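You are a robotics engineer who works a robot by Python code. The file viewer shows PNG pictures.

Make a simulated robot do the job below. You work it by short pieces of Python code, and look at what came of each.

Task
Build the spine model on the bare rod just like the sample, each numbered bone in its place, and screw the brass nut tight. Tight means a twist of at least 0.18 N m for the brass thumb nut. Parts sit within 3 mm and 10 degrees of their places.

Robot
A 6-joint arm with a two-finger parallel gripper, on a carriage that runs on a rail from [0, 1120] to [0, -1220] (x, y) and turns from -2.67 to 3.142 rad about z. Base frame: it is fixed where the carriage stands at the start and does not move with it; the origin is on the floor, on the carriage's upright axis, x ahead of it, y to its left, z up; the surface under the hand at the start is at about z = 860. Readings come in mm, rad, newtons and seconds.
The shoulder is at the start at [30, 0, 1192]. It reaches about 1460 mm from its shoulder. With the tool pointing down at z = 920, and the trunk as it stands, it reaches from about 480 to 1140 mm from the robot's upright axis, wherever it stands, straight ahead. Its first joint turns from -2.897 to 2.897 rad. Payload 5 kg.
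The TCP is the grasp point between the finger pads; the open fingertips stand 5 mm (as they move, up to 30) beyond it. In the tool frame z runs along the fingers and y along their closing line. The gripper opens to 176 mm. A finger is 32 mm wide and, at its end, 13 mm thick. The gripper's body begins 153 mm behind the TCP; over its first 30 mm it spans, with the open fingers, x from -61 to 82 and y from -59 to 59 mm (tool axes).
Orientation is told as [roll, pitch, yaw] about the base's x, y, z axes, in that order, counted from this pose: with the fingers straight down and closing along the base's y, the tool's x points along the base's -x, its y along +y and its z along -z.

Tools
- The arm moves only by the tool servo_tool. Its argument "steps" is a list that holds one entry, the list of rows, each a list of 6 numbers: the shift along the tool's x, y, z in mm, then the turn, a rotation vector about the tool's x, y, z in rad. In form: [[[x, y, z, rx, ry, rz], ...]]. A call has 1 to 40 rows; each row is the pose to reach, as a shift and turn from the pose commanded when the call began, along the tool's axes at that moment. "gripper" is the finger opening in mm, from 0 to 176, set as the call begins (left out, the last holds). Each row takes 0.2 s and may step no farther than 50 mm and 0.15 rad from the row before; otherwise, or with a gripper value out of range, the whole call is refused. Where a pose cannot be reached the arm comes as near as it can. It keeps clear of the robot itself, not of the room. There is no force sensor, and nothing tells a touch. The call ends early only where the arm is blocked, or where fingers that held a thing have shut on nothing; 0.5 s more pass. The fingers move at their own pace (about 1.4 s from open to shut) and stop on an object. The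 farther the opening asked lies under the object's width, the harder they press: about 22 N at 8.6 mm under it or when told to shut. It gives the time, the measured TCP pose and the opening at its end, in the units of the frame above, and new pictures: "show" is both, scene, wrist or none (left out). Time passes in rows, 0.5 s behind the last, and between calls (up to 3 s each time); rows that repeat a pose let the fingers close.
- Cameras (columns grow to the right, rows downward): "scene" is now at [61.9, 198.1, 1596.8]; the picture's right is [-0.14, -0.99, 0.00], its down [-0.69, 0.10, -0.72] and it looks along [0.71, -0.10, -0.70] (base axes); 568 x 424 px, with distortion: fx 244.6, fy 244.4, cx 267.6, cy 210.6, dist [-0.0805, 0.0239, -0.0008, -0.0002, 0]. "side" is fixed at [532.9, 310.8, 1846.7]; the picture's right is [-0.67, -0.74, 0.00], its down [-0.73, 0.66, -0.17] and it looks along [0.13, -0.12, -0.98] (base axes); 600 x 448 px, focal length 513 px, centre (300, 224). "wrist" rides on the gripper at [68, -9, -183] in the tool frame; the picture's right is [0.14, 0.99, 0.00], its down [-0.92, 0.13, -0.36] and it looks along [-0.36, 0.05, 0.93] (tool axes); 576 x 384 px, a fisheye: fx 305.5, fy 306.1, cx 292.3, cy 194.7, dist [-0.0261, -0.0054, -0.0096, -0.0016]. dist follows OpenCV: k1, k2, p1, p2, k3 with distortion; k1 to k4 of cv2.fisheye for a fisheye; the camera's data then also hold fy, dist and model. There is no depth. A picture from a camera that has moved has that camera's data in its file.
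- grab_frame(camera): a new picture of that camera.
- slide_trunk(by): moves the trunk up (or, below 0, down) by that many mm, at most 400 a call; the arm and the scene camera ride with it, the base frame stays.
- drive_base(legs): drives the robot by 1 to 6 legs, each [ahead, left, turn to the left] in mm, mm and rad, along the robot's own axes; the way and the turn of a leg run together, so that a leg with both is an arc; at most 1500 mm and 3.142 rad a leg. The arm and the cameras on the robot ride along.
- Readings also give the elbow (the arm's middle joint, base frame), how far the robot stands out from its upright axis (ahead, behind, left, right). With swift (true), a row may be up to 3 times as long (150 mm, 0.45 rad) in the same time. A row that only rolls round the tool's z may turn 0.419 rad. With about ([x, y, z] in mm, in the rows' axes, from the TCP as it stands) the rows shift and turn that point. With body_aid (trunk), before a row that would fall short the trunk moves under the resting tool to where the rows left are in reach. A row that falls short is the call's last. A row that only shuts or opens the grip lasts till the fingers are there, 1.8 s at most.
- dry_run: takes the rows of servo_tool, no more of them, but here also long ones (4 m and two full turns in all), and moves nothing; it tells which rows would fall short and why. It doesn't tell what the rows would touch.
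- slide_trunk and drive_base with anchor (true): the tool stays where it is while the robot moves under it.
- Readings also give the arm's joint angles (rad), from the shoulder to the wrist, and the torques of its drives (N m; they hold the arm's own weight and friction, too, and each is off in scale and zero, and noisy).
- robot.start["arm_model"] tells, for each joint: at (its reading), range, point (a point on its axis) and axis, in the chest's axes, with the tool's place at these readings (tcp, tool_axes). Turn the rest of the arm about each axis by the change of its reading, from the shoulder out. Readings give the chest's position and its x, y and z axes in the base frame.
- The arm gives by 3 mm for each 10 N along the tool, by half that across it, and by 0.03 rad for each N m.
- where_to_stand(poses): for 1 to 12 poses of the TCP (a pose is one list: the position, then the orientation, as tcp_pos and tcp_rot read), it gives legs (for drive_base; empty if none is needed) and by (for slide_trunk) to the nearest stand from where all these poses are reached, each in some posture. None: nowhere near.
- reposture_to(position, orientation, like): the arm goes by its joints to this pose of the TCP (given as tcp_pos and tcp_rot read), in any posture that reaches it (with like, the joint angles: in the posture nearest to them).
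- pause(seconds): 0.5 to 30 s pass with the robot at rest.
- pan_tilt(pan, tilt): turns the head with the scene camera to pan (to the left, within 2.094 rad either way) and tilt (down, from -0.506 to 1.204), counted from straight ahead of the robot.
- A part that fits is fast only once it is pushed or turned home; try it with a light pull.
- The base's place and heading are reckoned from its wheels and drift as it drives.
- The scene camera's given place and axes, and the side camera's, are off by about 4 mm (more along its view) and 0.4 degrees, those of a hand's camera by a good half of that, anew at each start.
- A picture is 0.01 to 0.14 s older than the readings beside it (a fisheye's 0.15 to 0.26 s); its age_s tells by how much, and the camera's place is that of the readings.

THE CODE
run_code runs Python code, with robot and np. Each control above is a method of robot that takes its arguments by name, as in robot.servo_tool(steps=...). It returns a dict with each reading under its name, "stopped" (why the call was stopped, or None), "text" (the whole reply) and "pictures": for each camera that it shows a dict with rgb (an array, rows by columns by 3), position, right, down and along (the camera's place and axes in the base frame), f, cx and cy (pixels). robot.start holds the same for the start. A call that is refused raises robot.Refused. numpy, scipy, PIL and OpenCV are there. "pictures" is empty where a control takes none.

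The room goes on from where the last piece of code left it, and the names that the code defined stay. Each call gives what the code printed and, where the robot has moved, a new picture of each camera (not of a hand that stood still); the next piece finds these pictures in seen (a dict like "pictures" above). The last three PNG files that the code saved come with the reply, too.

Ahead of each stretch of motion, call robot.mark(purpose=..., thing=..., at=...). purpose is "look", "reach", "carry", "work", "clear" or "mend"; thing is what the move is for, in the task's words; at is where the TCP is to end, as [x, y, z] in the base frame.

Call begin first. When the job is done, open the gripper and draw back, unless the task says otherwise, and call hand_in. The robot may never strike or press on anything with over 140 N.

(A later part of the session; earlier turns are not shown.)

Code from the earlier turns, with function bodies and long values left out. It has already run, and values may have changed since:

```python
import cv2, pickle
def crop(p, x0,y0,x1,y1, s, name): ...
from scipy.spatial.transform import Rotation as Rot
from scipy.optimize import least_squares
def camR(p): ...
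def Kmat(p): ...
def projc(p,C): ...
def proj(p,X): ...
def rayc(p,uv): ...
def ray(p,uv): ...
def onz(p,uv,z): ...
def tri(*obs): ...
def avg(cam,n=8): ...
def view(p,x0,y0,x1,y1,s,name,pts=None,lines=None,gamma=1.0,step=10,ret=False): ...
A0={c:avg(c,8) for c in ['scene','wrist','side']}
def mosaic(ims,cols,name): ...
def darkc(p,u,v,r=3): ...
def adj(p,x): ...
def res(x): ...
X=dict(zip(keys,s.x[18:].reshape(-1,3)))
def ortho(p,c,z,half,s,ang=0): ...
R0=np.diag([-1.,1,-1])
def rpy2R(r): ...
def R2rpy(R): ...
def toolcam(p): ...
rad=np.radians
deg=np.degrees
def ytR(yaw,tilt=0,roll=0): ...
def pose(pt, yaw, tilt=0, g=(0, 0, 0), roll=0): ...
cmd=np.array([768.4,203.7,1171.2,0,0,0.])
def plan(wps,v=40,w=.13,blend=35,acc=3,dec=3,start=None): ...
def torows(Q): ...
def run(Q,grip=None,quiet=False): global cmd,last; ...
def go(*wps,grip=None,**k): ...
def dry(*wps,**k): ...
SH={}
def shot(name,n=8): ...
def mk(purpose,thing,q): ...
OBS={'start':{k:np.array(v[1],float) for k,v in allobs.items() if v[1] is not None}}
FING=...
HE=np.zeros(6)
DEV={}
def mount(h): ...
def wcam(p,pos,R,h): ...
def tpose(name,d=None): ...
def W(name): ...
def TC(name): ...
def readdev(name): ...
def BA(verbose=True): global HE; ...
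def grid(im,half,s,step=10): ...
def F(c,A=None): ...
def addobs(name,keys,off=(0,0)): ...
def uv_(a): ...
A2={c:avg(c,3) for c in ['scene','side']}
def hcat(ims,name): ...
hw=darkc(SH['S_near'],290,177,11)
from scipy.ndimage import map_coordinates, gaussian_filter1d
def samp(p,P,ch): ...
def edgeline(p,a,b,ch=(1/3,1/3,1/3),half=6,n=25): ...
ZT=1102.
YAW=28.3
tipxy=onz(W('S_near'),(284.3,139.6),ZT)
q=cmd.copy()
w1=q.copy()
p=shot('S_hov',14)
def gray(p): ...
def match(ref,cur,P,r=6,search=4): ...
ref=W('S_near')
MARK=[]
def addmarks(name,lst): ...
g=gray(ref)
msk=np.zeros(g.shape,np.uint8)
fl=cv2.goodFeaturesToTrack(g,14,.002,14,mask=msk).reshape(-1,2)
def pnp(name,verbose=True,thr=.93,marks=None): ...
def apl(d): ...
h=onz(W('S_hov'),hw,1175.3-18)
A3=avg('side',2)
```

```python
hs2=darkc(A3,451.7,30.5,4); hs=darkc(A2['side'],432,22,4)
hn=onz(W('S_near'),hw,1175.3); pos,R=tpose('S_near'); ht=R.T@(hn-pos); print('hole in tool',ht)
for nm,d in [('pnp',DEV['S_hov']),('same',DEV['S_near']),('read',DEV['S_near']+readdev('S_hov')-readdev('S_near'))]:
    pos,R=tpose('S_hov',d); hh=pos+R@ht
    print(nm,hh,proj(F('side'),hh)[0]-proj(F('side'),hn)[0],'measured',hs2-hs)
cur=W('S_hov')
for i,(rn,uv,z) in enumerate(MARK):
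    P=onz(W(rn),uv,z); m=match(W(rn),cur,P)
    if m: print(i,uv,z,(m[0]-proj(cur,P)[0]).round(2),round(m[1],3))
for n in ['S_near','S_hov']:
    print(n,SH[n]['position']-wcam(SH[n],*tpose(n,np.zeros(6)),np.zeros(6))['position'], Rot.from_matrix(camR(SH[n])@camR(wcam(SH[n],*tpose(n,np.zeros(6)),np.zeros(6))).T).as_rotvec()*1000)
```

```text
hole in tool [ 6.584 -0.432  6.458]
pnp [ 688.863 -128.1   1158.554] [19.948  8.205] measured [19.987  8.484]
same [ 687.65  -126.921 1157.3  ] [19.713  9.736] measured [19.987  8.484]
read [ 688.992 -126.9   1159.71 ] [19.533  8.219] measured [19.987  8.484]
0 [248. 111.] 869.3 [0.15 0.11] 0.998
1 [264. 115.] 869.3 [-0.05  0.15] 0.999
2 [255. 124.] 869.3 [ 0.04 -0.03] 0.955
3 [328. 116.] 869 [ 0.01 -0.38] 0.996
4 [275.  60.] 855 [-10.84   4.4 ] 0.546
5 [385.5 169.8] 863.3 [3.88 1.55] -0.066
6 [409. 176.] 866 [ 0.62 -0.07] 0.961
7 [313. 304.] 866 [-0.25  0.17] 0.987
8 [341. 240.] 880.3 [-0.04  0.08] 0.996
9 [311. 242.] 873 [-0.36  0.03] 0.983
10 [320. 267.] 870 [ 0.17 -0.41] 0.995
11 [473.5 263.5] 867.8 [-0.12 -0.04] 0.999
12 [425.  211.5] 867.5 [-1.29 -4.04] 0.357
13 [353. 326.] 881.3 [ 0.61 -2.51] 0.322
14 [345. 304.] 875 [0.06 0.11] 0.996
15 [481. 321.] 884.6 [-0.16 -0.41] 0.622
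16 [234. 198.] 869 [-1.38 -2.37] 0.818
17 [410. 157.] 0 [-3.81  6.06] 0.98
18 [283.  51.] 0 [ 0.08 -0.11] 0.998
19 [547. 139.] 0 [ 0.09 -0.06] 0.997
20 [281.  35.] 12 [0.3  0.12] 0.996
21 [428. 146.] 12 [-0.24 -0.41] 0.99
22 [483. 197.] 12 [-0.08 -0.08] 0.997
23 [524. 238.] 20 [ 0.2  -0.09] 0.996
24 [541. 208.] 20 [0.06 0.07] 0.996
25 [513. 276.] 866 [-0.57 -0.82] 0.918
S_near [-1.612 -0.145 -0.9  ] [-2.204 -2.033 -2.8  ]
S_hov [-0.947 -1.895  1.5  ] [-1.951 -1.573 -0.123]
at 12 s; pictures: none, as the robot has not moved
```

```python
MARK[:]=[m for i,m in enumerate(MARK) if i not in (4,17,25,16)]
def shift(post=0,lat=0,dz=0,dyaw=0,base=None):
    q=(cmd if base is None else base).copy(); q[:2]+=post*uv_(YAW)+lat*uv_(YAW+90); q[2]+=dz; q[3]+=rad(dyaw); return q
def report(name,ht,H,up_t):
    pos,R=tpose(name); top=pos+R@ht; bot=top-H*(R@up_t)
    print('  top z %.1f bottom z %.1f'%(top[2],bot[2]),'rod-top',apl(tipxy-top).round(2),'rod-bottom',apl(tipxy-bot).round(2),'tip px',proj(W(name),tipxy)[0].round(1))
    return apl(tipxy-top),apl(tipxy-bot)
up_t=tpose('S_at')[1].T@np.array([0,0,1.])
report('S_hov',ht,49.5,up_t)
run([shift(-.6,1.6,-4)])
p=shot('S_hov2',14); DEV['S_hov2']=DEV['S_hov'].copy(); pnp('S_hov2'); report('S_hov2',ht,49.5,up_t)
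hcat([view(p,276,163,304,191,24,'',ret=True,step=5,pts=proj(W('S_hov2'),tipxy)),view(SH['S_hov'],276,163,304,191,24,'',ret=True,step=5,pts=proj(W('S_hov'),tipxy))],'a.png')
```

```text
top z 1158.6 bottom z 1109.1 rod-top [-0.51  1.58] rod-bottom [-0.57  2.08] tip px [290.2 176.6]
rows 1 t 12.5 stopped None tcp [695.8, -120.1, 1158.9] err [1.438 1.519 1.173] [-0.003 -0.003  0.001] w 84.5 
   q [0.096, 0.52, 0.0, 1.723, -0.19, 1.164, -0.492] tau [0.58, -56.26, -3.34, -13.6, -0.31, 1.82, 0.77]
S_hov2 dev [ 0.97 -1.38  1.63] [-6.6 -8.7  1.1] n 17 med px 0.13 bad []
  top z 1155.2 bottom z 1105.7 rod-top [-0.38  0.65] rod-bottom [-0.54  1.23] tip px [289.3 176.5]
at 12 s; pictures: scene, wrist, side, a.png
```

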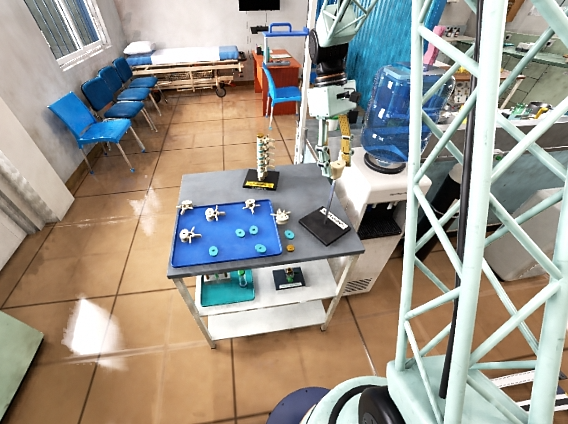

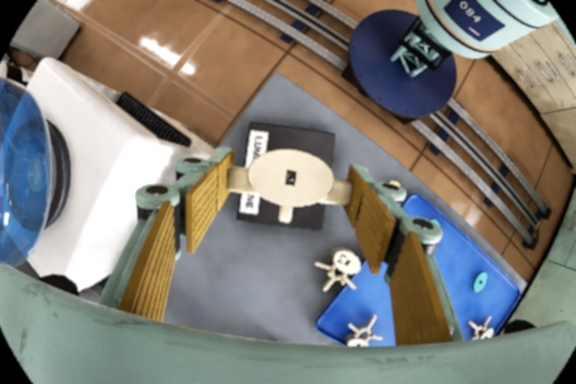

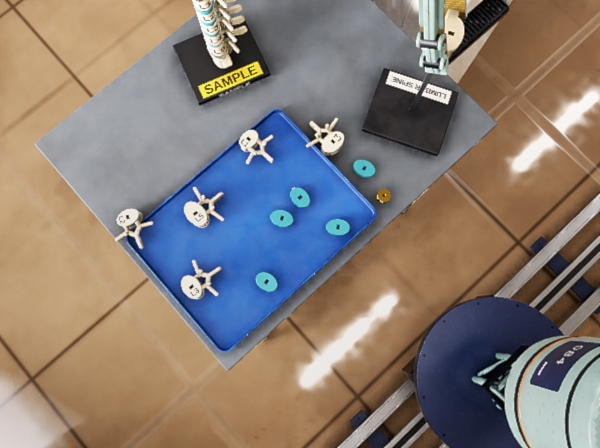

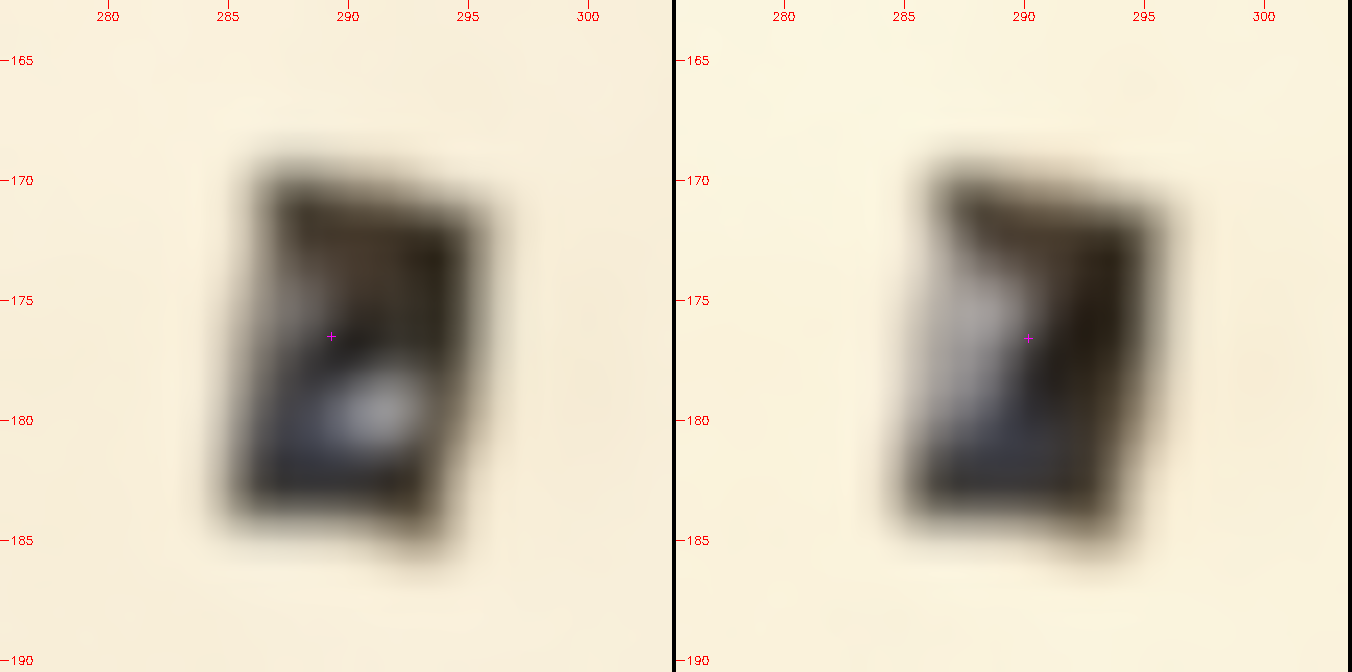

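```python
def R2ytr(R,near):
    a=Rot.from_matrix(R@R0.T).as_euler('ZXY'); y=a[0]+2*np.pi*np.round((near-a[0])/(2*np.pi)); return np.array([y,a[2],-a[1]])
def target(d,ht,up_t,ztop,dyaw=0,base=None,xy=None):
    base=cmd if base is None else base
    D=Rot.from_rotvec(d[3:]).as_matrix(); R=D@ytR(*base[3:]); u=R@up_t; ax=np.cross(u,[0,0,1.]); n=np.linalg.norm(ax)
    R=Rot.from_euler('z',rad(dyaw)).as_matrix()@Rot.from_rotvec(ax/max(n,1e-9)*np.arcsin(n)).as_matrix()@R
    xy=tipxy[:2] if xy is None else xy
    return np.r_[np.r_[xy,ztop]-R@ht-d[:3],R2ytr(D.T@R,base[3])]
q=target(DEV['S_hov2'],ht,up_t,1140); print(q-cmd)
q1=q.copy(); q1[2]=cmd[2]-3
mk('carry','sacrum',target(DEV['S_hov2'],ht,up_t,919))
run([q1,(q1+q)/2,q])
def check(name,prev,H,n=10,box=14):
    p=shot(name,n); DEV[name]=DEV[prev].copy(); pnp(name); report(name,ht,H,up_t)
    c=proj(TC(name),ht)[0]
    d=np.clip(128+2*(p['rgb']-SH[prev]['rgb']),0,255)
    hcat([view(p,c[0]-box,c[1]-box,c[0]+box,c[1]+box,18,'',ret=True,step=5,pts=proj(W(name),tipxy)),view(d,c[0]-75,c[1]-50,c[0]+75,c[1]+55,5,'',ret=True,step=20)],'a.png')
check('S_in1','S_hov2',49.5)
```

```text
[ -0.607   0.351 -15.239  -0.      0.003  -0.012]
rows 3 t 13.5 stopped None tcp [693.4, -120.7, 1144.0] err [-0.355  0.568  1.511] [ 0.    -0.001  0.001] w 84.5 
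   q [0.098, 0.536, 0.0, 1.733, -0.183, 1.148, -0.496] tau [0.24, -56.71, -3.87, -13.15, -0.54, 1.53, 0.55]
S_in1 dev [ 0.55 -0.3   0.13] [-6.8 -5.7  0.8] n 17 med px 0.15 bad [(19, 0.7)]
  top z 1138.5 bottom z 1089.0 rod-top [-0.13 -1.17] rod-bottom [ 0.01 -1.22] tip px [286.9 176.8]
at 13 s; pictures: scene, wrist, side, a.png
```

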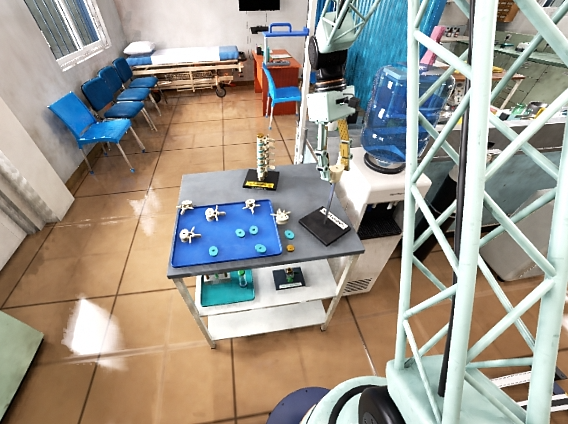

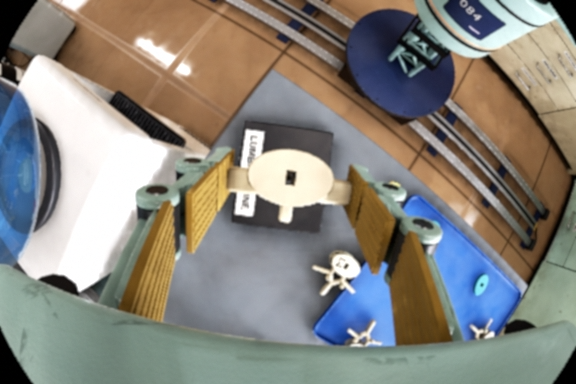

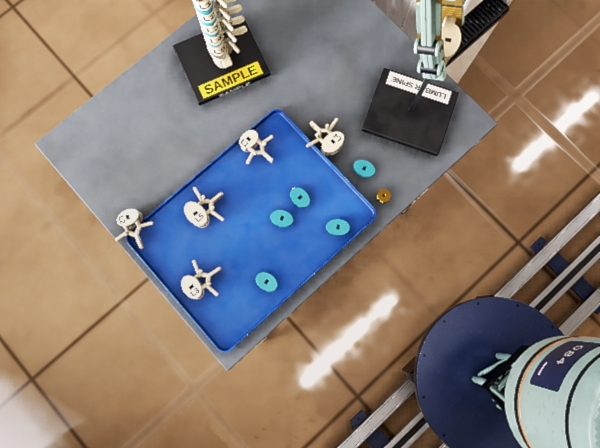

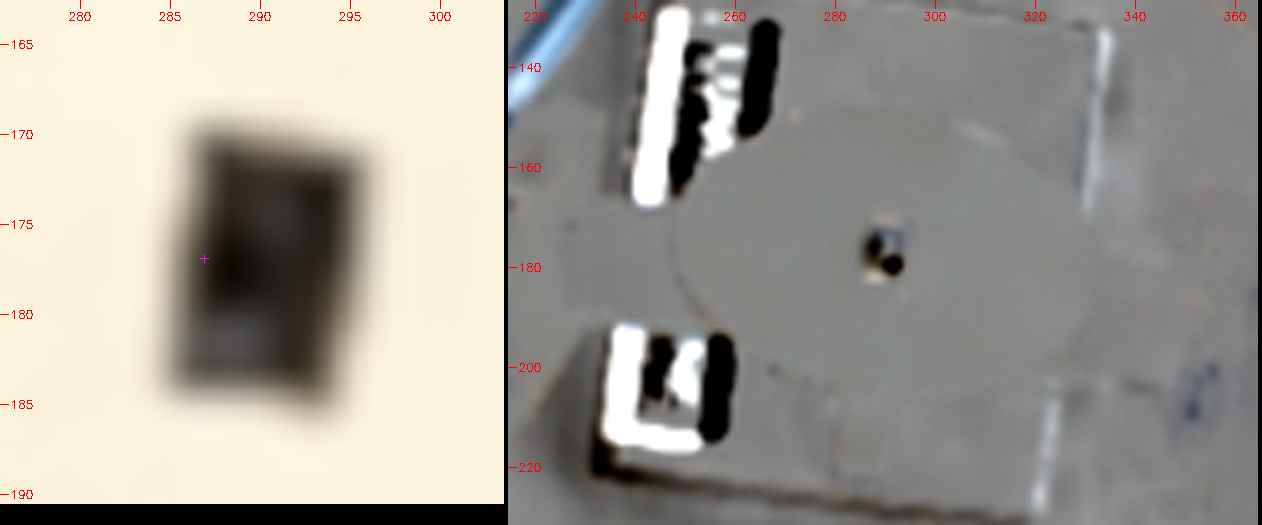

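```python
tipxy[:2]+=.5*uv_(YAW+90)+.2*uv_(YAW)
q=target(DEV['S_in1'],ht,up_t,1120); print(q-cmd)
def down(q,n,first=2.5):
    q1=q.copy(); q1[2]=cmd[2]-first
    return run([q1+(q-q1)*t for t in np.linspace(0,1,n)])
down(q,4)
check('S_in2','S_in1',49.5)
```

```text
[  0.365  -0.553 -18.5     0.     -0.003   0.001]
rows 4 t 14.6 stopped None tcp [693.7, -121.7, 1123.5] err [-0.42   0.122 -0.488] [-0.001  0.001  0.003] w 84.5 
   q [0.099, 0.555, 0.0, 1.745, -0.185, 1.119, -0.49] tau [-0.78, -56.88, -2.59, -13.66, -0.84, 1.26, 0.73]
S_in2 dev [ 1.22 -0.6   1.22] [-4.5 -3.8  0.3] n 17 med px 0.13 bad [(19, 0.6)]
  top z 1121.1 bottom z 1071.6 rod-top [-0.45  0.57] rod-bottom [-0.43  0.42] tip px [290.1 176.7]
at 15 s; pictures: scene, wrist, side, a.png
```

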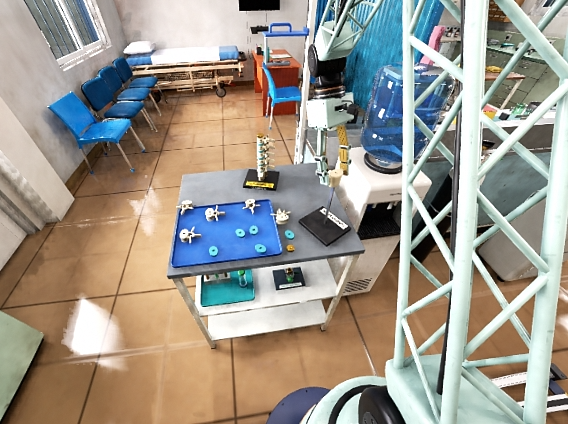

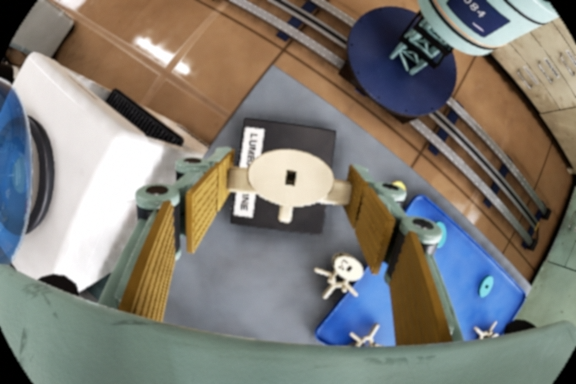

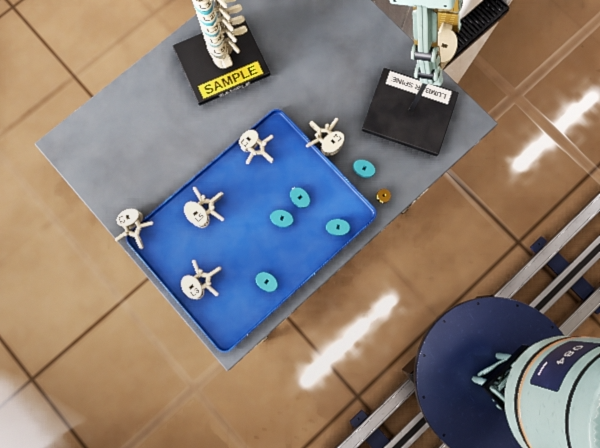

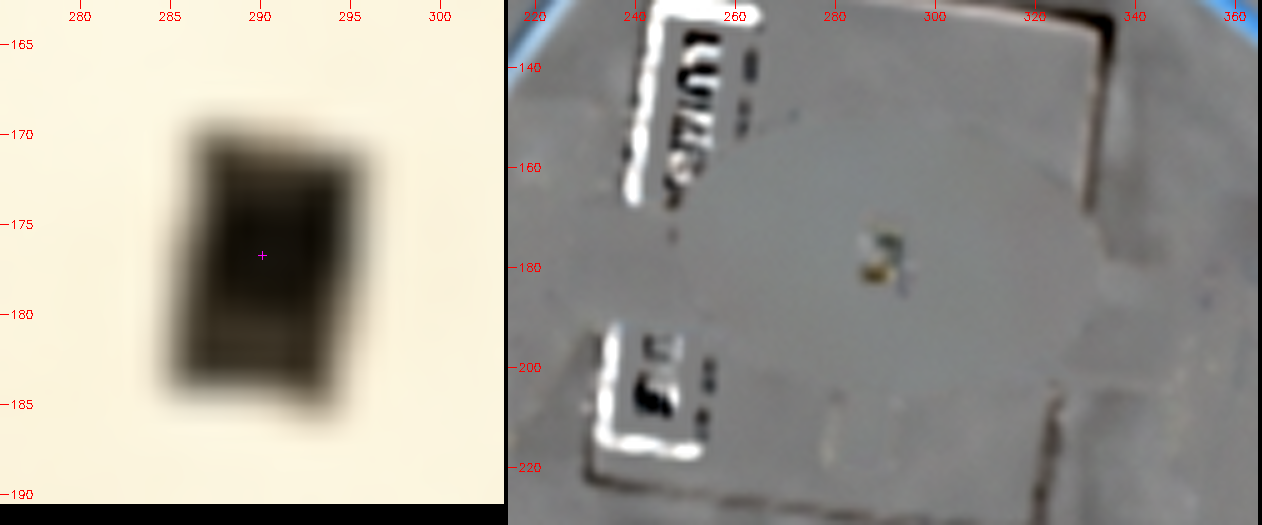

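```python
dm=(DEV['S_in2']*2+DEV['S_in1'])/3
q=target(dm,ht,up_t,985); go(q,v=25,acc=3,dec=2)
check('S_mid','S_in2',49.5,box=24)
```

```text
rows 8 t 16.6 stopped None tcp [694.6, -121.1, 987.4] err [ 0.932  0.526 -0.861] [0.    0.001 0.   ] w 84.5 
   q [0.099, 0.696, 0.0, 1.829, -0.215, 0.897, -0.438] tau [-0.57, -59.71, -1.7, -9.93, -0.32, 1.55, 0.72]
S_mid dev [ 1.43 -0.7  -1.79] [-6.4 -1.5  0.8] n 13 med px 0.33 bad [(1, 0.5), (3, 0.8)]
  top z 982.4 bottom z 932.9 rod-top [-0.27  0.38] rod-bottom [-0.11  0.36] tip px [311.6 178.3]
at 17 s; pictures: scene, wrist, side, a.png
```

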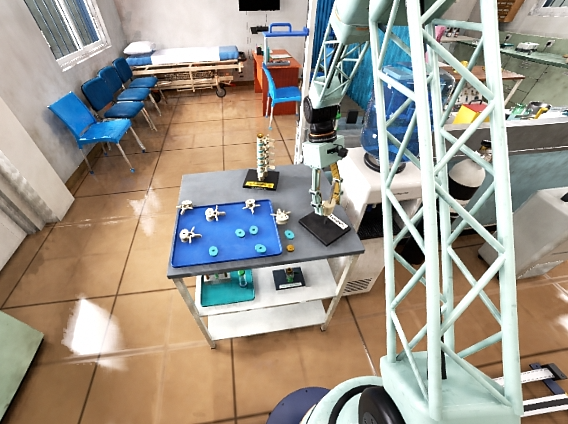

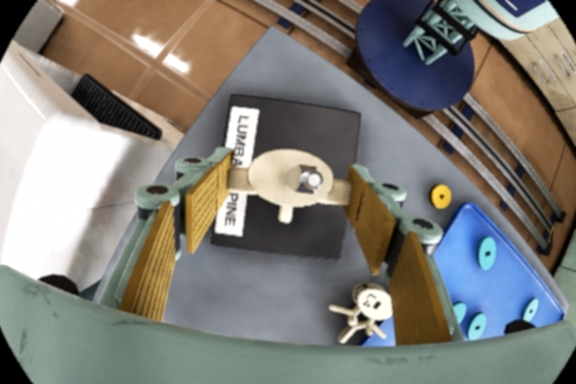

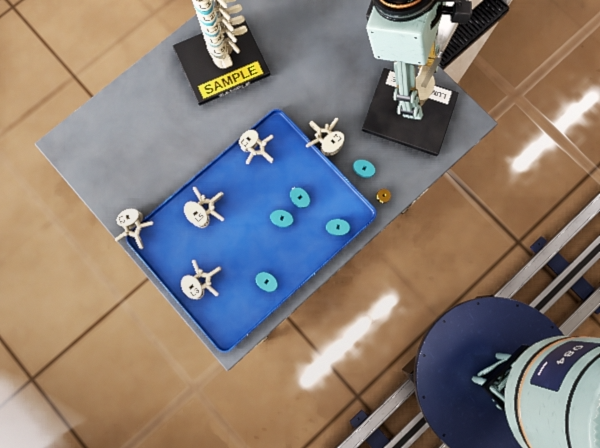

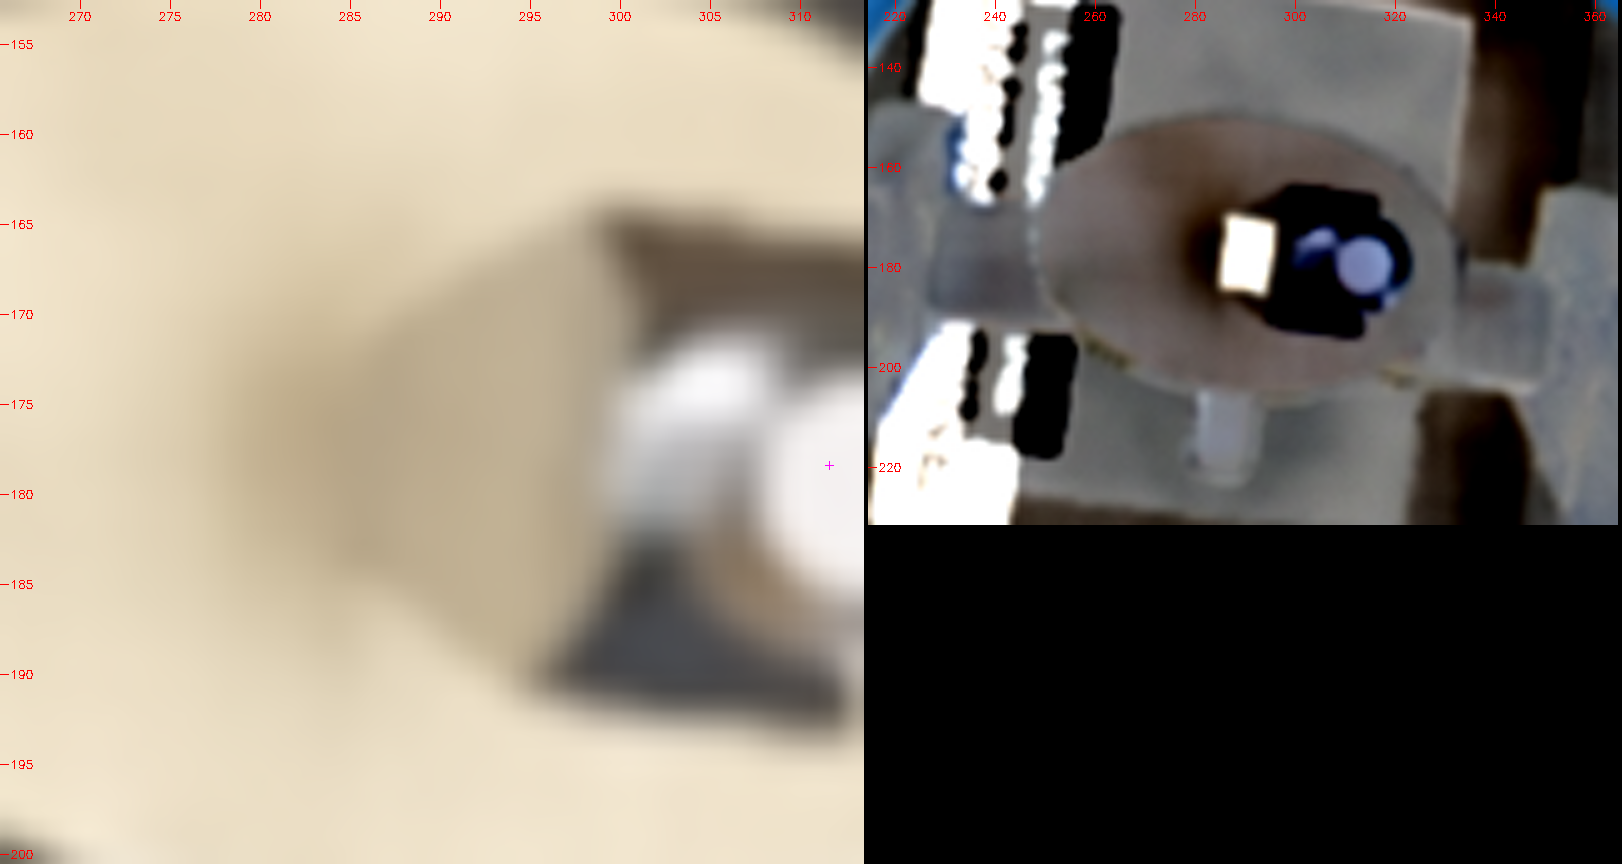

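```python
p=shot('S_mid2',8); DEV['S_mid2']=DEV['S_mid'].copy(); pnp('S_mid2'); report('S_mid2',ht,49.5,up_t)
print([(n,SH[n]['age_s'],round(float(SH[n]['sd']),1)) for n in SH])
def ellfit(p,c,z,a,b,ang,ch=(1,0,0),skip=None,half=3.5,sign=-1,fixab=False,show=False):
    x=np.array([c[0],c[1],a,b,rad(ang)],float); th=np.radians(np.arange(0,360,3.))
    if skip is not None: th=th[~skip(np.degrees(th))]
    for it in range(3):
        e1=np.array([np.cos(x[4]),np.sin(x[4])]); e2=np.array([-e1[1],e1[0]])
        P=x[:2]+np.outer(x[2]*np.cos(th),e1)+np.outer(x[3]*np.sin(th),e2); N=np.outer(np.cos(th)/x[2],e1)+np.outer(np.sin(th)/x[3],e2); N/=np.linalg.norm(N,axis=1,keepdims=True)
        hh=half if it==0 else min(half,2); s=np.arange(-hh-1,hh+1,.04); Q=P[:,None]+N[:,None]*s[None,:,None]
        g=gaussian_filter1d(samp(p,np.concatenate([Q,np.full(Q.shape[:2]+(1,),z)],2),ch),10,axis=1,order=1,mode='nearest'); g=np.abs(g) if sign==0 else sign*g
        g[:,np.abs(s)>hh]=-9; E=P+N*s[g.argmax(1)][:,None]; wt=np.clip(g.max(1)/np.percentile(g.max(1),60),0,1)
        def f(y):
            e1=np.array([np.cos(y[4]),np.sin(y[4])]); e2=np.array([-e1[1],e1[0]]); u=(E-y[:2])@e1; v=(E-y[:2])@e2; r=np.hypot(u/y[2],v/y[3])
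            return np.r_[wt*(r-1)*r/np.hypot(u/y[2]**2,v/y[3]**2),(y[2]-y[3])*100*fixab]
        s_=least_squares(f,x,loss='cauchy',f_scale=.2); x=s_.x
    return np.r_[x[:4],deg(x[4]),np.median(np.abs(s_.fun))]
for n in ['start','S_pre','S_at','S_grip']:
    if n=='S_grip': DEV[n]=DEV['S_at']
    print(n,ellfit(W(n),X['S'],X['S'][2],28.5,19,8,skip=lambda t:(t<15)|((t>165)&(t<235))|(t>305)|((t>255)&(t<285))),W(n)['position'])
hcat([view(SH['S_mid'],285,158,335,200,14,'',ret=True),view(p,285,158,335,200,14,'',ret=True)],'a.png')
view(np.clip(128+2*(SH['S_grip']['rgb']-SH['S_at']['rgb']),0,255),100,0,540,330,3,'b.png',step=50)
```

```text
S_mid2 dev [ 1.44 -0.7  -1.8 ] [-6.4 -1.4  0.8] n 13 med px 0.33 bad [(1, 0.5), (3, 0.8)]
  top z 982.4 bottom z 932.9 rod-top [-0.28  0.39] rod-bottom [-0.12  0.37] tip px [311.6 178.3]
[('start', 0.157, 6.2), ('S_pre', 0.18, 3.7), ('S_at', 0.183, 2.9), ('S_grip', 0.152, 4.0), ('S_near', 0.17, 4.1), ('S_hov', 0.156, 6.8), ('S_hov2', 0.174, 7.0), ('S_in1', 0.176, 5.1), ('S_in2', 0.178, 4.8), ('S_mid', 0.182, 5.5), ('S_mid2', 0.182, 3.7)]
start [712.617 310.725  29.081  18.948   7.857   0.144] [ 699.877  195.165 1354.579]
S_pre [712.618 310.935  29.034  18.796   7.92    0.079] [ 705.067  312.115 1176.603]
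S_at [712.584 310.971  28.827  18.598   8.355   0.041] [ 703.193  309.501 1107.37 ]
S_grip [711.626 310.679  29.186  18.69    8.527   0.044] [ 703.193  309.501 1107.37 ]
at 17 s; pictures: a.png, b.png
```

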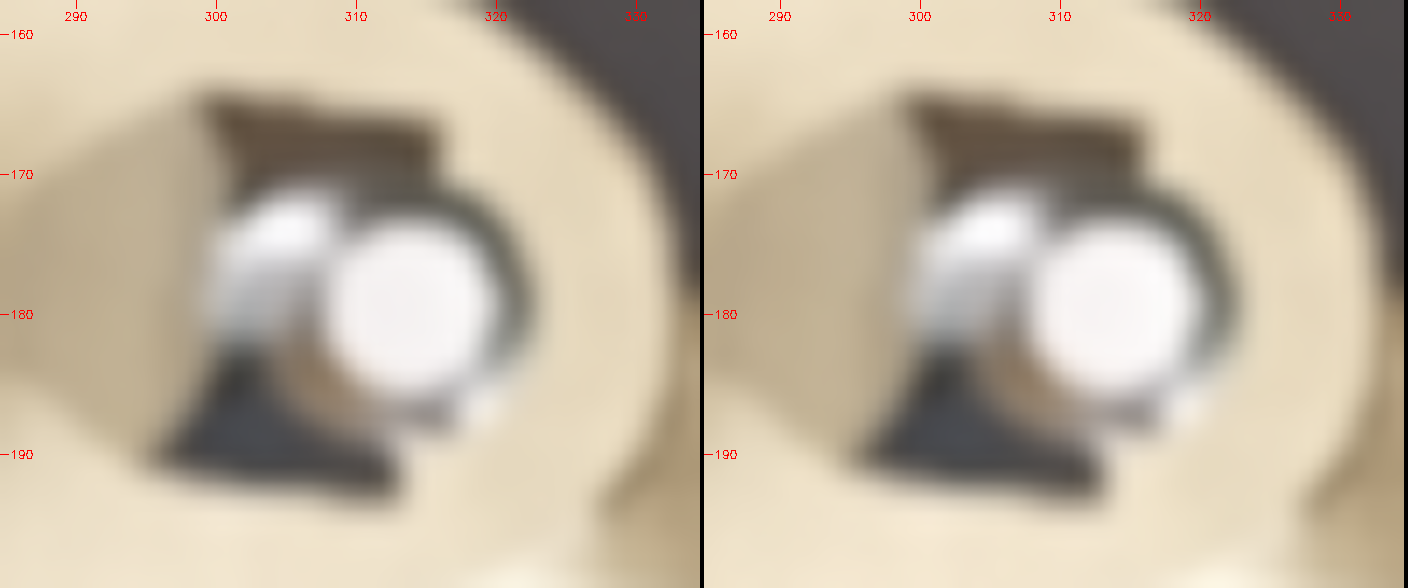

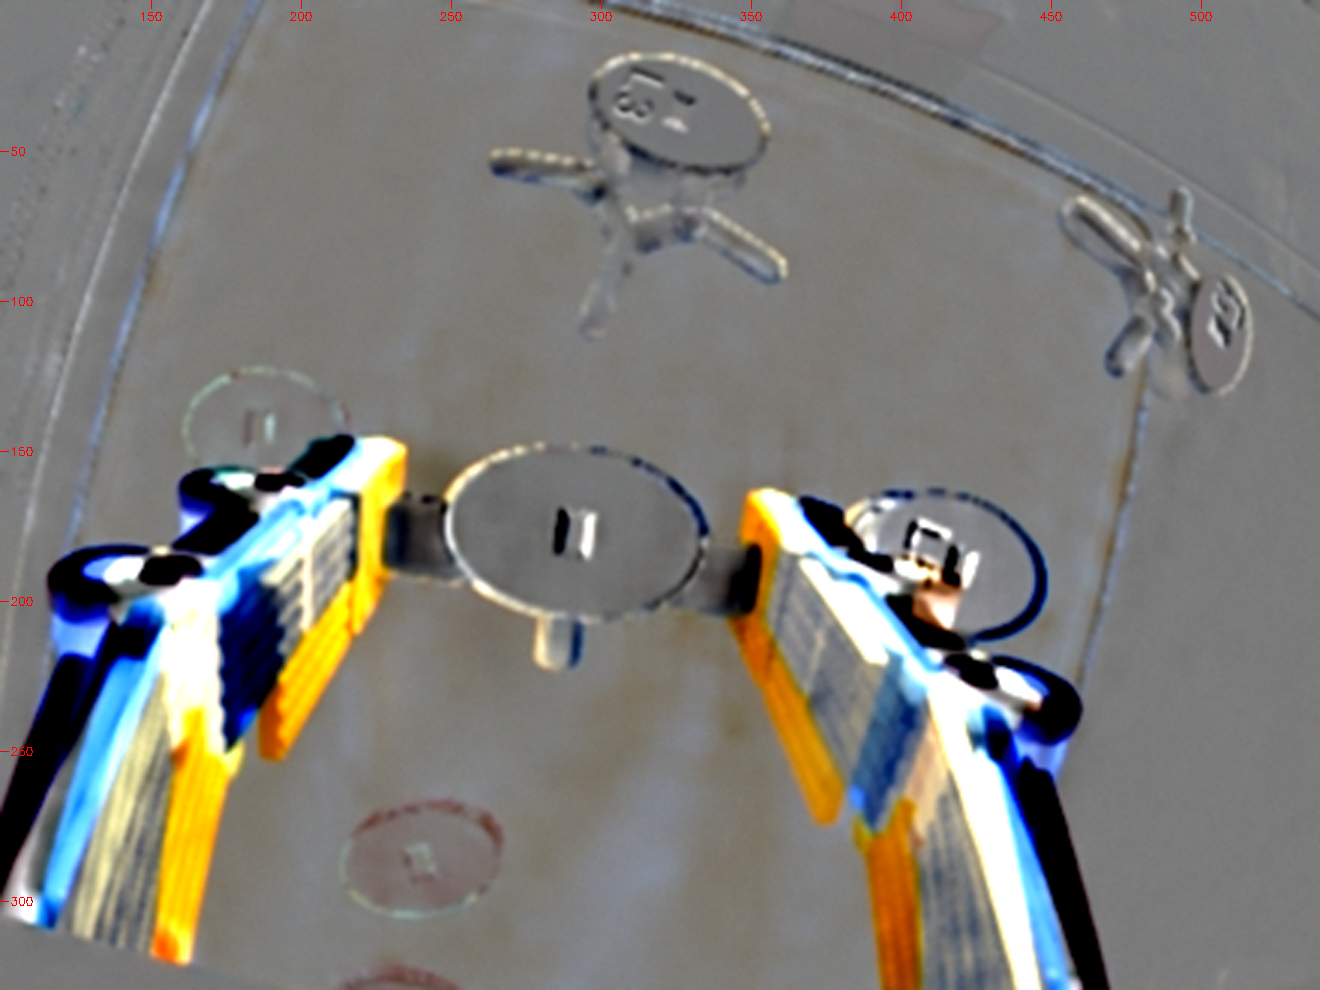

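```python
q=target(DEV['S_mid'],ht,up_t,920.5); go(q,v=22,acc=2,dec=3)
p=shot('S_seat',4)
mk('clear','sacrum',cmd); run([cmd],grip=96)
p2=shot('S_rel',4)
hcat([view(p,220,130,360,240,5,'',ret=True),view(p2,220,130,360,240,5,'',ret=True)],'a.png')
EL={}
for k in ['dA','dB','dC','dD','dE']:
    a0={'dA':18,'dB':46,'dC':0,'dD':32,'dE':13}[k]
    EL[k]=ellfit(W('start'),X[k],X[k][2],22.5,16.5,a0,ch=(0,1,0)); print(k,EL[k],ellfit(F('side',A2),X[k],X[k][2],22.5,16.5,a0,ch=(0,1,0)))
print('L5 before/after',darkc(A0['side'],194,212.3,2),darkc(A2['side'],194,212.3,2))
```

```text
rows 5 t 17.9 stopped None tcp [694.3, -120.1, 925.9] err [ 1.067  1.322 -0.512] [-0.002 -0.005 -0.   ] w 84.5 
   q [0.099, 0.768, 0.0, 1.85, -0.234, 0.799, -0.407] tau [2.27, -63.88, -1.15, -10.03, -0.71, 2.07, 0.89]
rows 1 t 18.7 stopped None tcp [692.7, -121.5, 926.4] err [-0.533 -0.078 -0.012] [-0.001 -0.001 -0.001] w 96.0 
   q [0.099, 0.768, 0.0, 1.85, -0.232, 0.799, -0.408] tau [-1.43, -63.81, -0.84, -10.76, -0.28, 1.49, 0.78]
dA [664.361  23.905  22.728  16.104  22.506   0.113] [663.879  22.911  22.407  15.88   22.008   0.116]
dB [611.054 143.513  23.094  16.128  45.845   0.121] [611.187 143.332  23.287  16.076  46.315   0.167]
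dC [704.358 158.766  22.319  16.325   1.282   0.12 ] [704.33  158.746  22.485  16.479   0.652   0.179]
dD [696.944 212.612  22.373  15.841  30.742   0.15 ] [696.929 213.036  22.52   16.376  33.516   0.14 ]
dE [624.231 315.885  22.088  16.192  12.253   0.082] [624.332 315.886  22.216  16.138  14.68    0.115]
L5 before/after [194.079 212.443] [194.871 212.913]
at 19 s; pictures: scene, wrist, side, a.png
```

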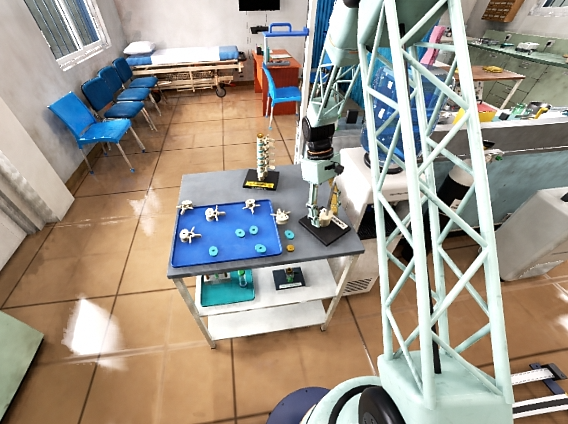

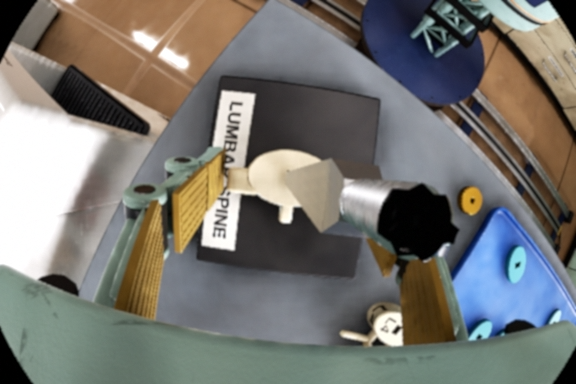

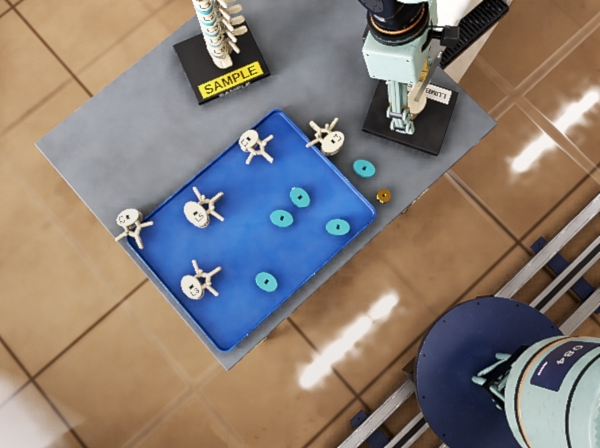

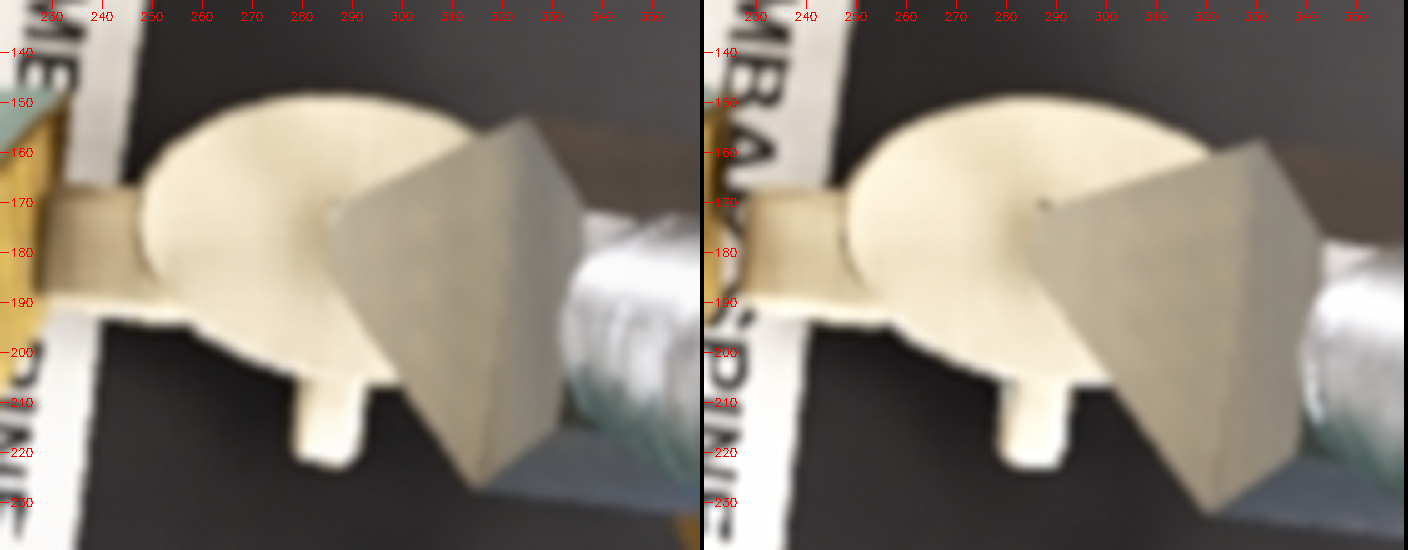

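```python
q=pose([664.2,23.6,940],112.3,0)
w1=shift(4,0,70); w2=shift(55,10,135); w3=pose([676,5,1030],60,6)
Q=plan([w1,w2,w3,q],blend=[30,40,40])
def clearance(Q,w,ztip=1105):
    # least gap between the rod and boxes for the fingers, body and camera
    boxes=[((-17,17),(w/2,w/2+16),(-15,30)),((-20,20),(w/2,w/2+28),(-90,-15)),((-20,20),(min(w/2,22),max(w/2+25,55)),(-153,-90)),((-61,33),(0,62),(-300,-153)),((33,98),(0,28),(-225,-177))]
    out=[]; zs=np.linspace(870,ztip,60); Pw=np.c_[np.tile(tipxy[:2],(60,1)),zs]
    for q in Q:
        Pt=(Pw-q[:3])@ytR(*q[3:]); Pt[:,1]=np.abs(Pt[:,1])
        out.append(min(np.linalg.norm(np.maximum(0,np.maximum(np.array(b)[:,0]-Pt,Pt-np.array(b)[:,1])),axis=1).min() for b in boxes))
    return np.round(out)
print(clearance(Q,96)); print(robot.dry_run(steps=[torows(Q)])['text'])
assert clearance(Q,96).min()>12
mk('reach','disc',q); run(Q)
p=shot('dA_pre',8)
view(p,130,60,450,300,4,'a.png',step=20)
```

```text
[ 18.  26.  31.  43.  44.  44.  51.  64.  78.  92. 101.  90.  80.  72.  64.  57.  53.  52.]
every row is in reach
rows 18 t 22.8 stopped None tcp [664.3, 23.6, 940.6] err [0.1 0.  0.6] [ 0.001 -0.001 -0.001] w 96.0 
   q [-0.037, 0.625, 0.0, 2.133, 0.005, 0.384, -1.929] tau [-0.26, -54.7, -2.61, -8.59, -0.14, 0.57, 0.79]
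at 23 s; pictures: scene, wrist, side, a.png
```

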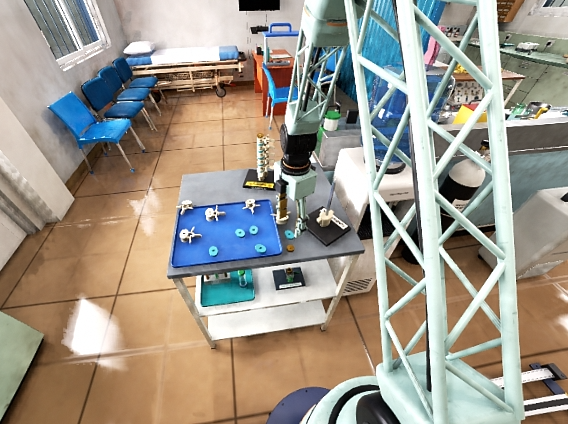

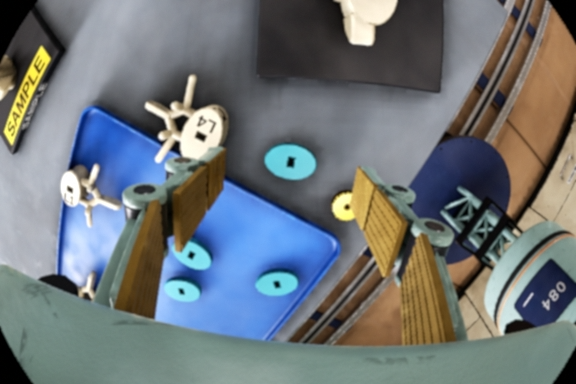

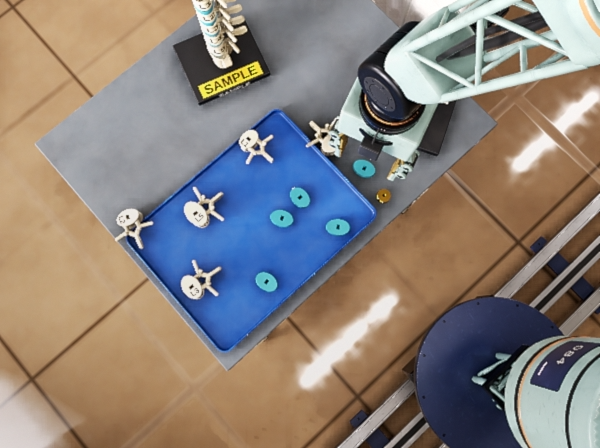

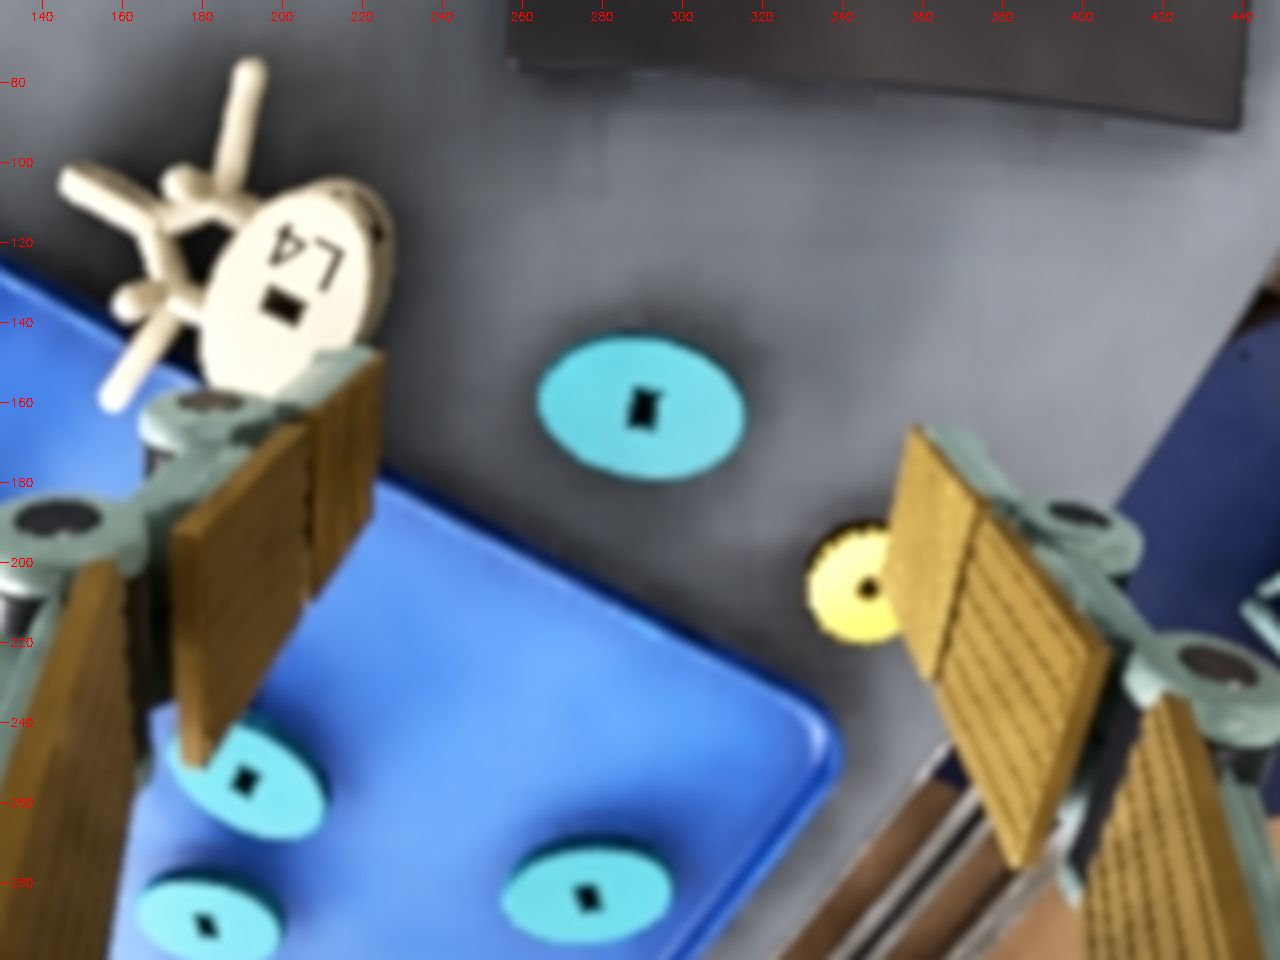

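```python
addobs('dA_pre',['dA','L4','dB','dC','dD','nut','L1'])
OBS['dA_pre'].update({'c2':np.array([439.5,91.5]),'c1':np.array([255.5,77])})
FING.append((96,[((226,147),16,-1),((223.3,188.5),-16,-1),((357.5,165.3),16,1),((350.5,205.5),-16,1)]))
oldW={n:W(n) for n in SH}
BA(); print({k:X[k].round(1) for k in X})
print(ellfit(W('dA_pre'),X['dA'],X['dA'][2],22.5,16,22,ch=(-1,1,0)))
for k in ['dB','dD']: print(k,ellfit(W('dA_pre'),X[k],X[k][2],22.5,16,EL[k][4],ch=(0,1,0)))
print('table corner',tri((W('S_near'),(275,59)),(W('start'),(83,4.7)),(W('S_mid'),(271,25))))
print('table corner',tri((W('S_pre'),(194.5,13.5)),(W('start'),(461,36)),(F('side'),(228,370.5))))
def ell(c,z,a,b,ang):
    t=np.linspace(0,2*np.pi,60); return np.c_[np.array(c[:2])+np.outer(a*np.cos(t),uv_(ang))+np.outer(b*np.sin(t),uv_(ang+90)),np.full(60,z)]
w=W('dA_pre'); w2=W('S_near')
hcat([view(w,155,265,210,305,12,'',ret=True,lines=[proj(w,ell(X['dD'],X['dD'][2]-d,22.5,16,31.5)) for d in (0,8)]),
      view(w,135,65,240,170,7,'',ret=True,gamma=1.5,lines=[proj(w,ell(X['L4'],X['L4'][2]-d,27,17.5,95)) for d in (0,25)])],'a.png')
```

```text
dA_pre dA [-0.14  1.95]; dA_pre L4 [-0.28  2.76]; dA_pre dB [-0.15  2.13]; dA_pre dC [-0.13  1.58]; dA_pre dD [-0.02  1.18]; dA_pre nut [0.46 3.15]; dA_pre L1 [0.64 1.91]; 
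start dev [-0.11  0.15 -0.01] [-0.1  0.2 -1. ] max px 1.15 c2
S_pre dev [-0.13  1.03  2.12] [-1.1  0.9  0.2] max px 0.18 L3
S_at dev [-0.44  0.3  -0.51] [-0.9 -2.  -1.3] max px 0.14 L3
S_near dev [-1.16  0.96 -0.23] [ 2.9 -0.6 -2.7] max px 0.77 c1
dA_pre dev [ 0.36 -0.83 -0.02] [ 0.5 -1.5 -0.4] max px 1.04 c1
cost 56.44435881465282 HE [ 0.625  0.728 -0.071] [-2.802 -0.382 -1.616] finger z [(175.8, np.float64(4.8)), (111.8, np.float64(23.5)), (102, np.float64(26.9)), (96, np.float64(27.6))]
{'nut': array([597.1,  33.9, 865.8]), 'dA': array([663.5,  24. , 864.4]), 'dB': array([610.8, 143.4, 868.3]), 'dC': array([703.9, 158.5, 868.4]), 'dD': array([696.7, 212.7, 868.5]), 'dE': array([624.5, 315.8, 869.1]), 'S': array([712.5, 310.7, 908.8]), 'L3': array([709.3, 425.9, 885.8]), 'L5': array([812.7, 331.2, 886.6]), 'L1': array([856.7, 157.2, 882.3]), 'L4': array([741.7,  37.5, 882. ]), 'c1': array([724.6, -26.4, 873.1]), 'c2': array([ 586.1, -101.8,  873.5]), 'c3': array([ 790.3, -148.8,  868.6]), 'c4': array([ 650.6, -224.8,  869.9]), 's1': array([983. , 179.3, 873.6]), 's2': array([943.1,  28.6, 864.3]), 's3': array([1117.8,  139.2,  870.6]), 'L2': array([892.5, 431.3, 885.2])}
[663.828  23.889  22.993  16.13   20.338   0.069]
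dB [610.948 143.57   22.423  15.727  42.564   0.104]
dD [696.891 212.26   22.053  15.752  32.201   0.074]
table corner (array([ 551.314, -243.292,  852.7  ]), [array([-1.8, -0.3]), array([-0.2, -0.2]), array([2.8, 1. ])])
table corner (array([549.592, 479.468, 855.977]), [array([-1.1, -0.3]), array([-0.8,  0. ]), array([-0.9,  0.1])])
at 23 s; pictures: a.png
```

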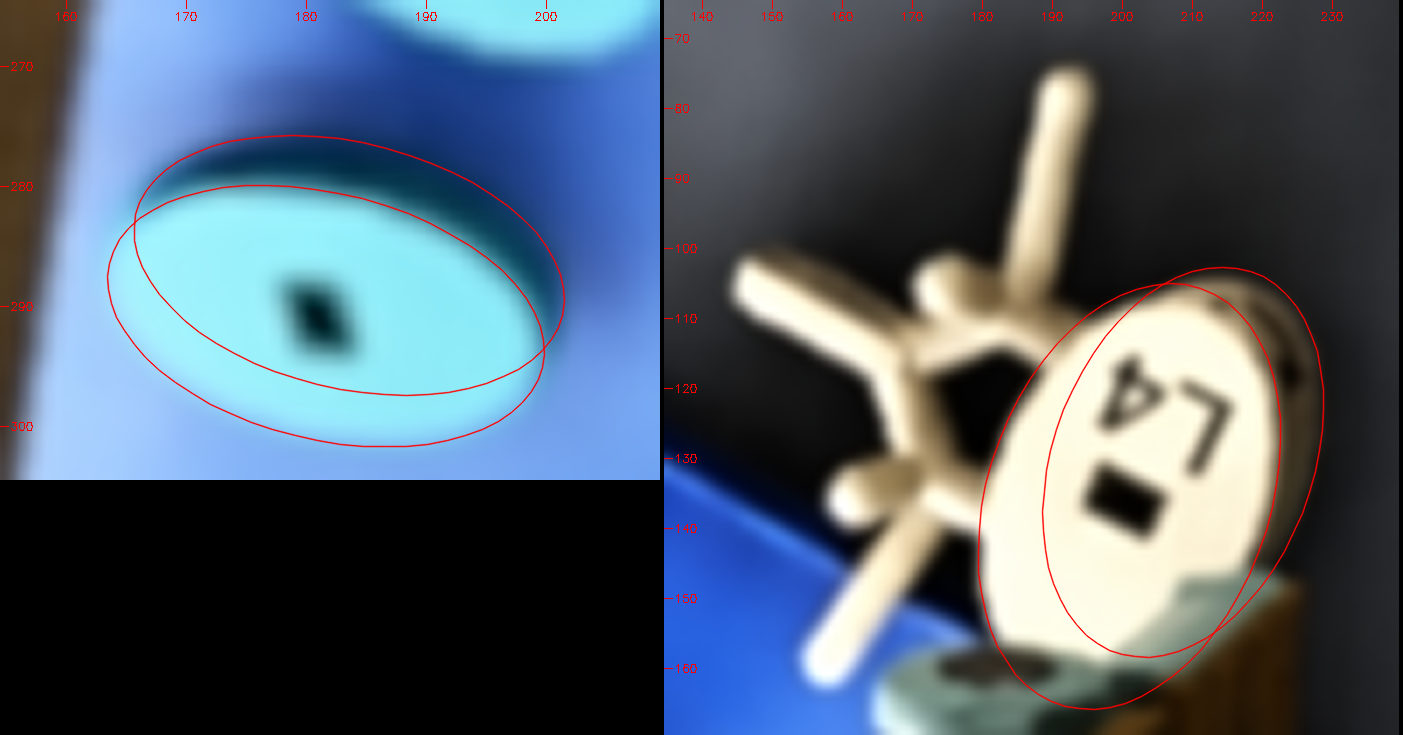

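```python
del OBS['dA_pre']['c1'],OBS['dA_pre']['c2']
q=pose([663.7,24.3,889],111.2,0)
mk('reach','disc',q); go(q,grip=56,v=20,acc=2,dec=3)
p=shot('dA_at',8)
view(p,200,110,380,240,7,'a.png',step=10)
```

```text
rows 5 t 24.1 stopped None tcp [663.8, 25.4, 890.3] err [0.1 1.1 1.3] [0.002 0.004 0.001] w 55.7 
   q [-0.038, 0.702, 0.0, 2.142, 0.003, 0.3, -1.909] tau [-1.37, -56.7, -1.67, -7.59, 0.02, 0.51, 0.47]
at 24 s; pictures: scene, wrist, side, a.png
```

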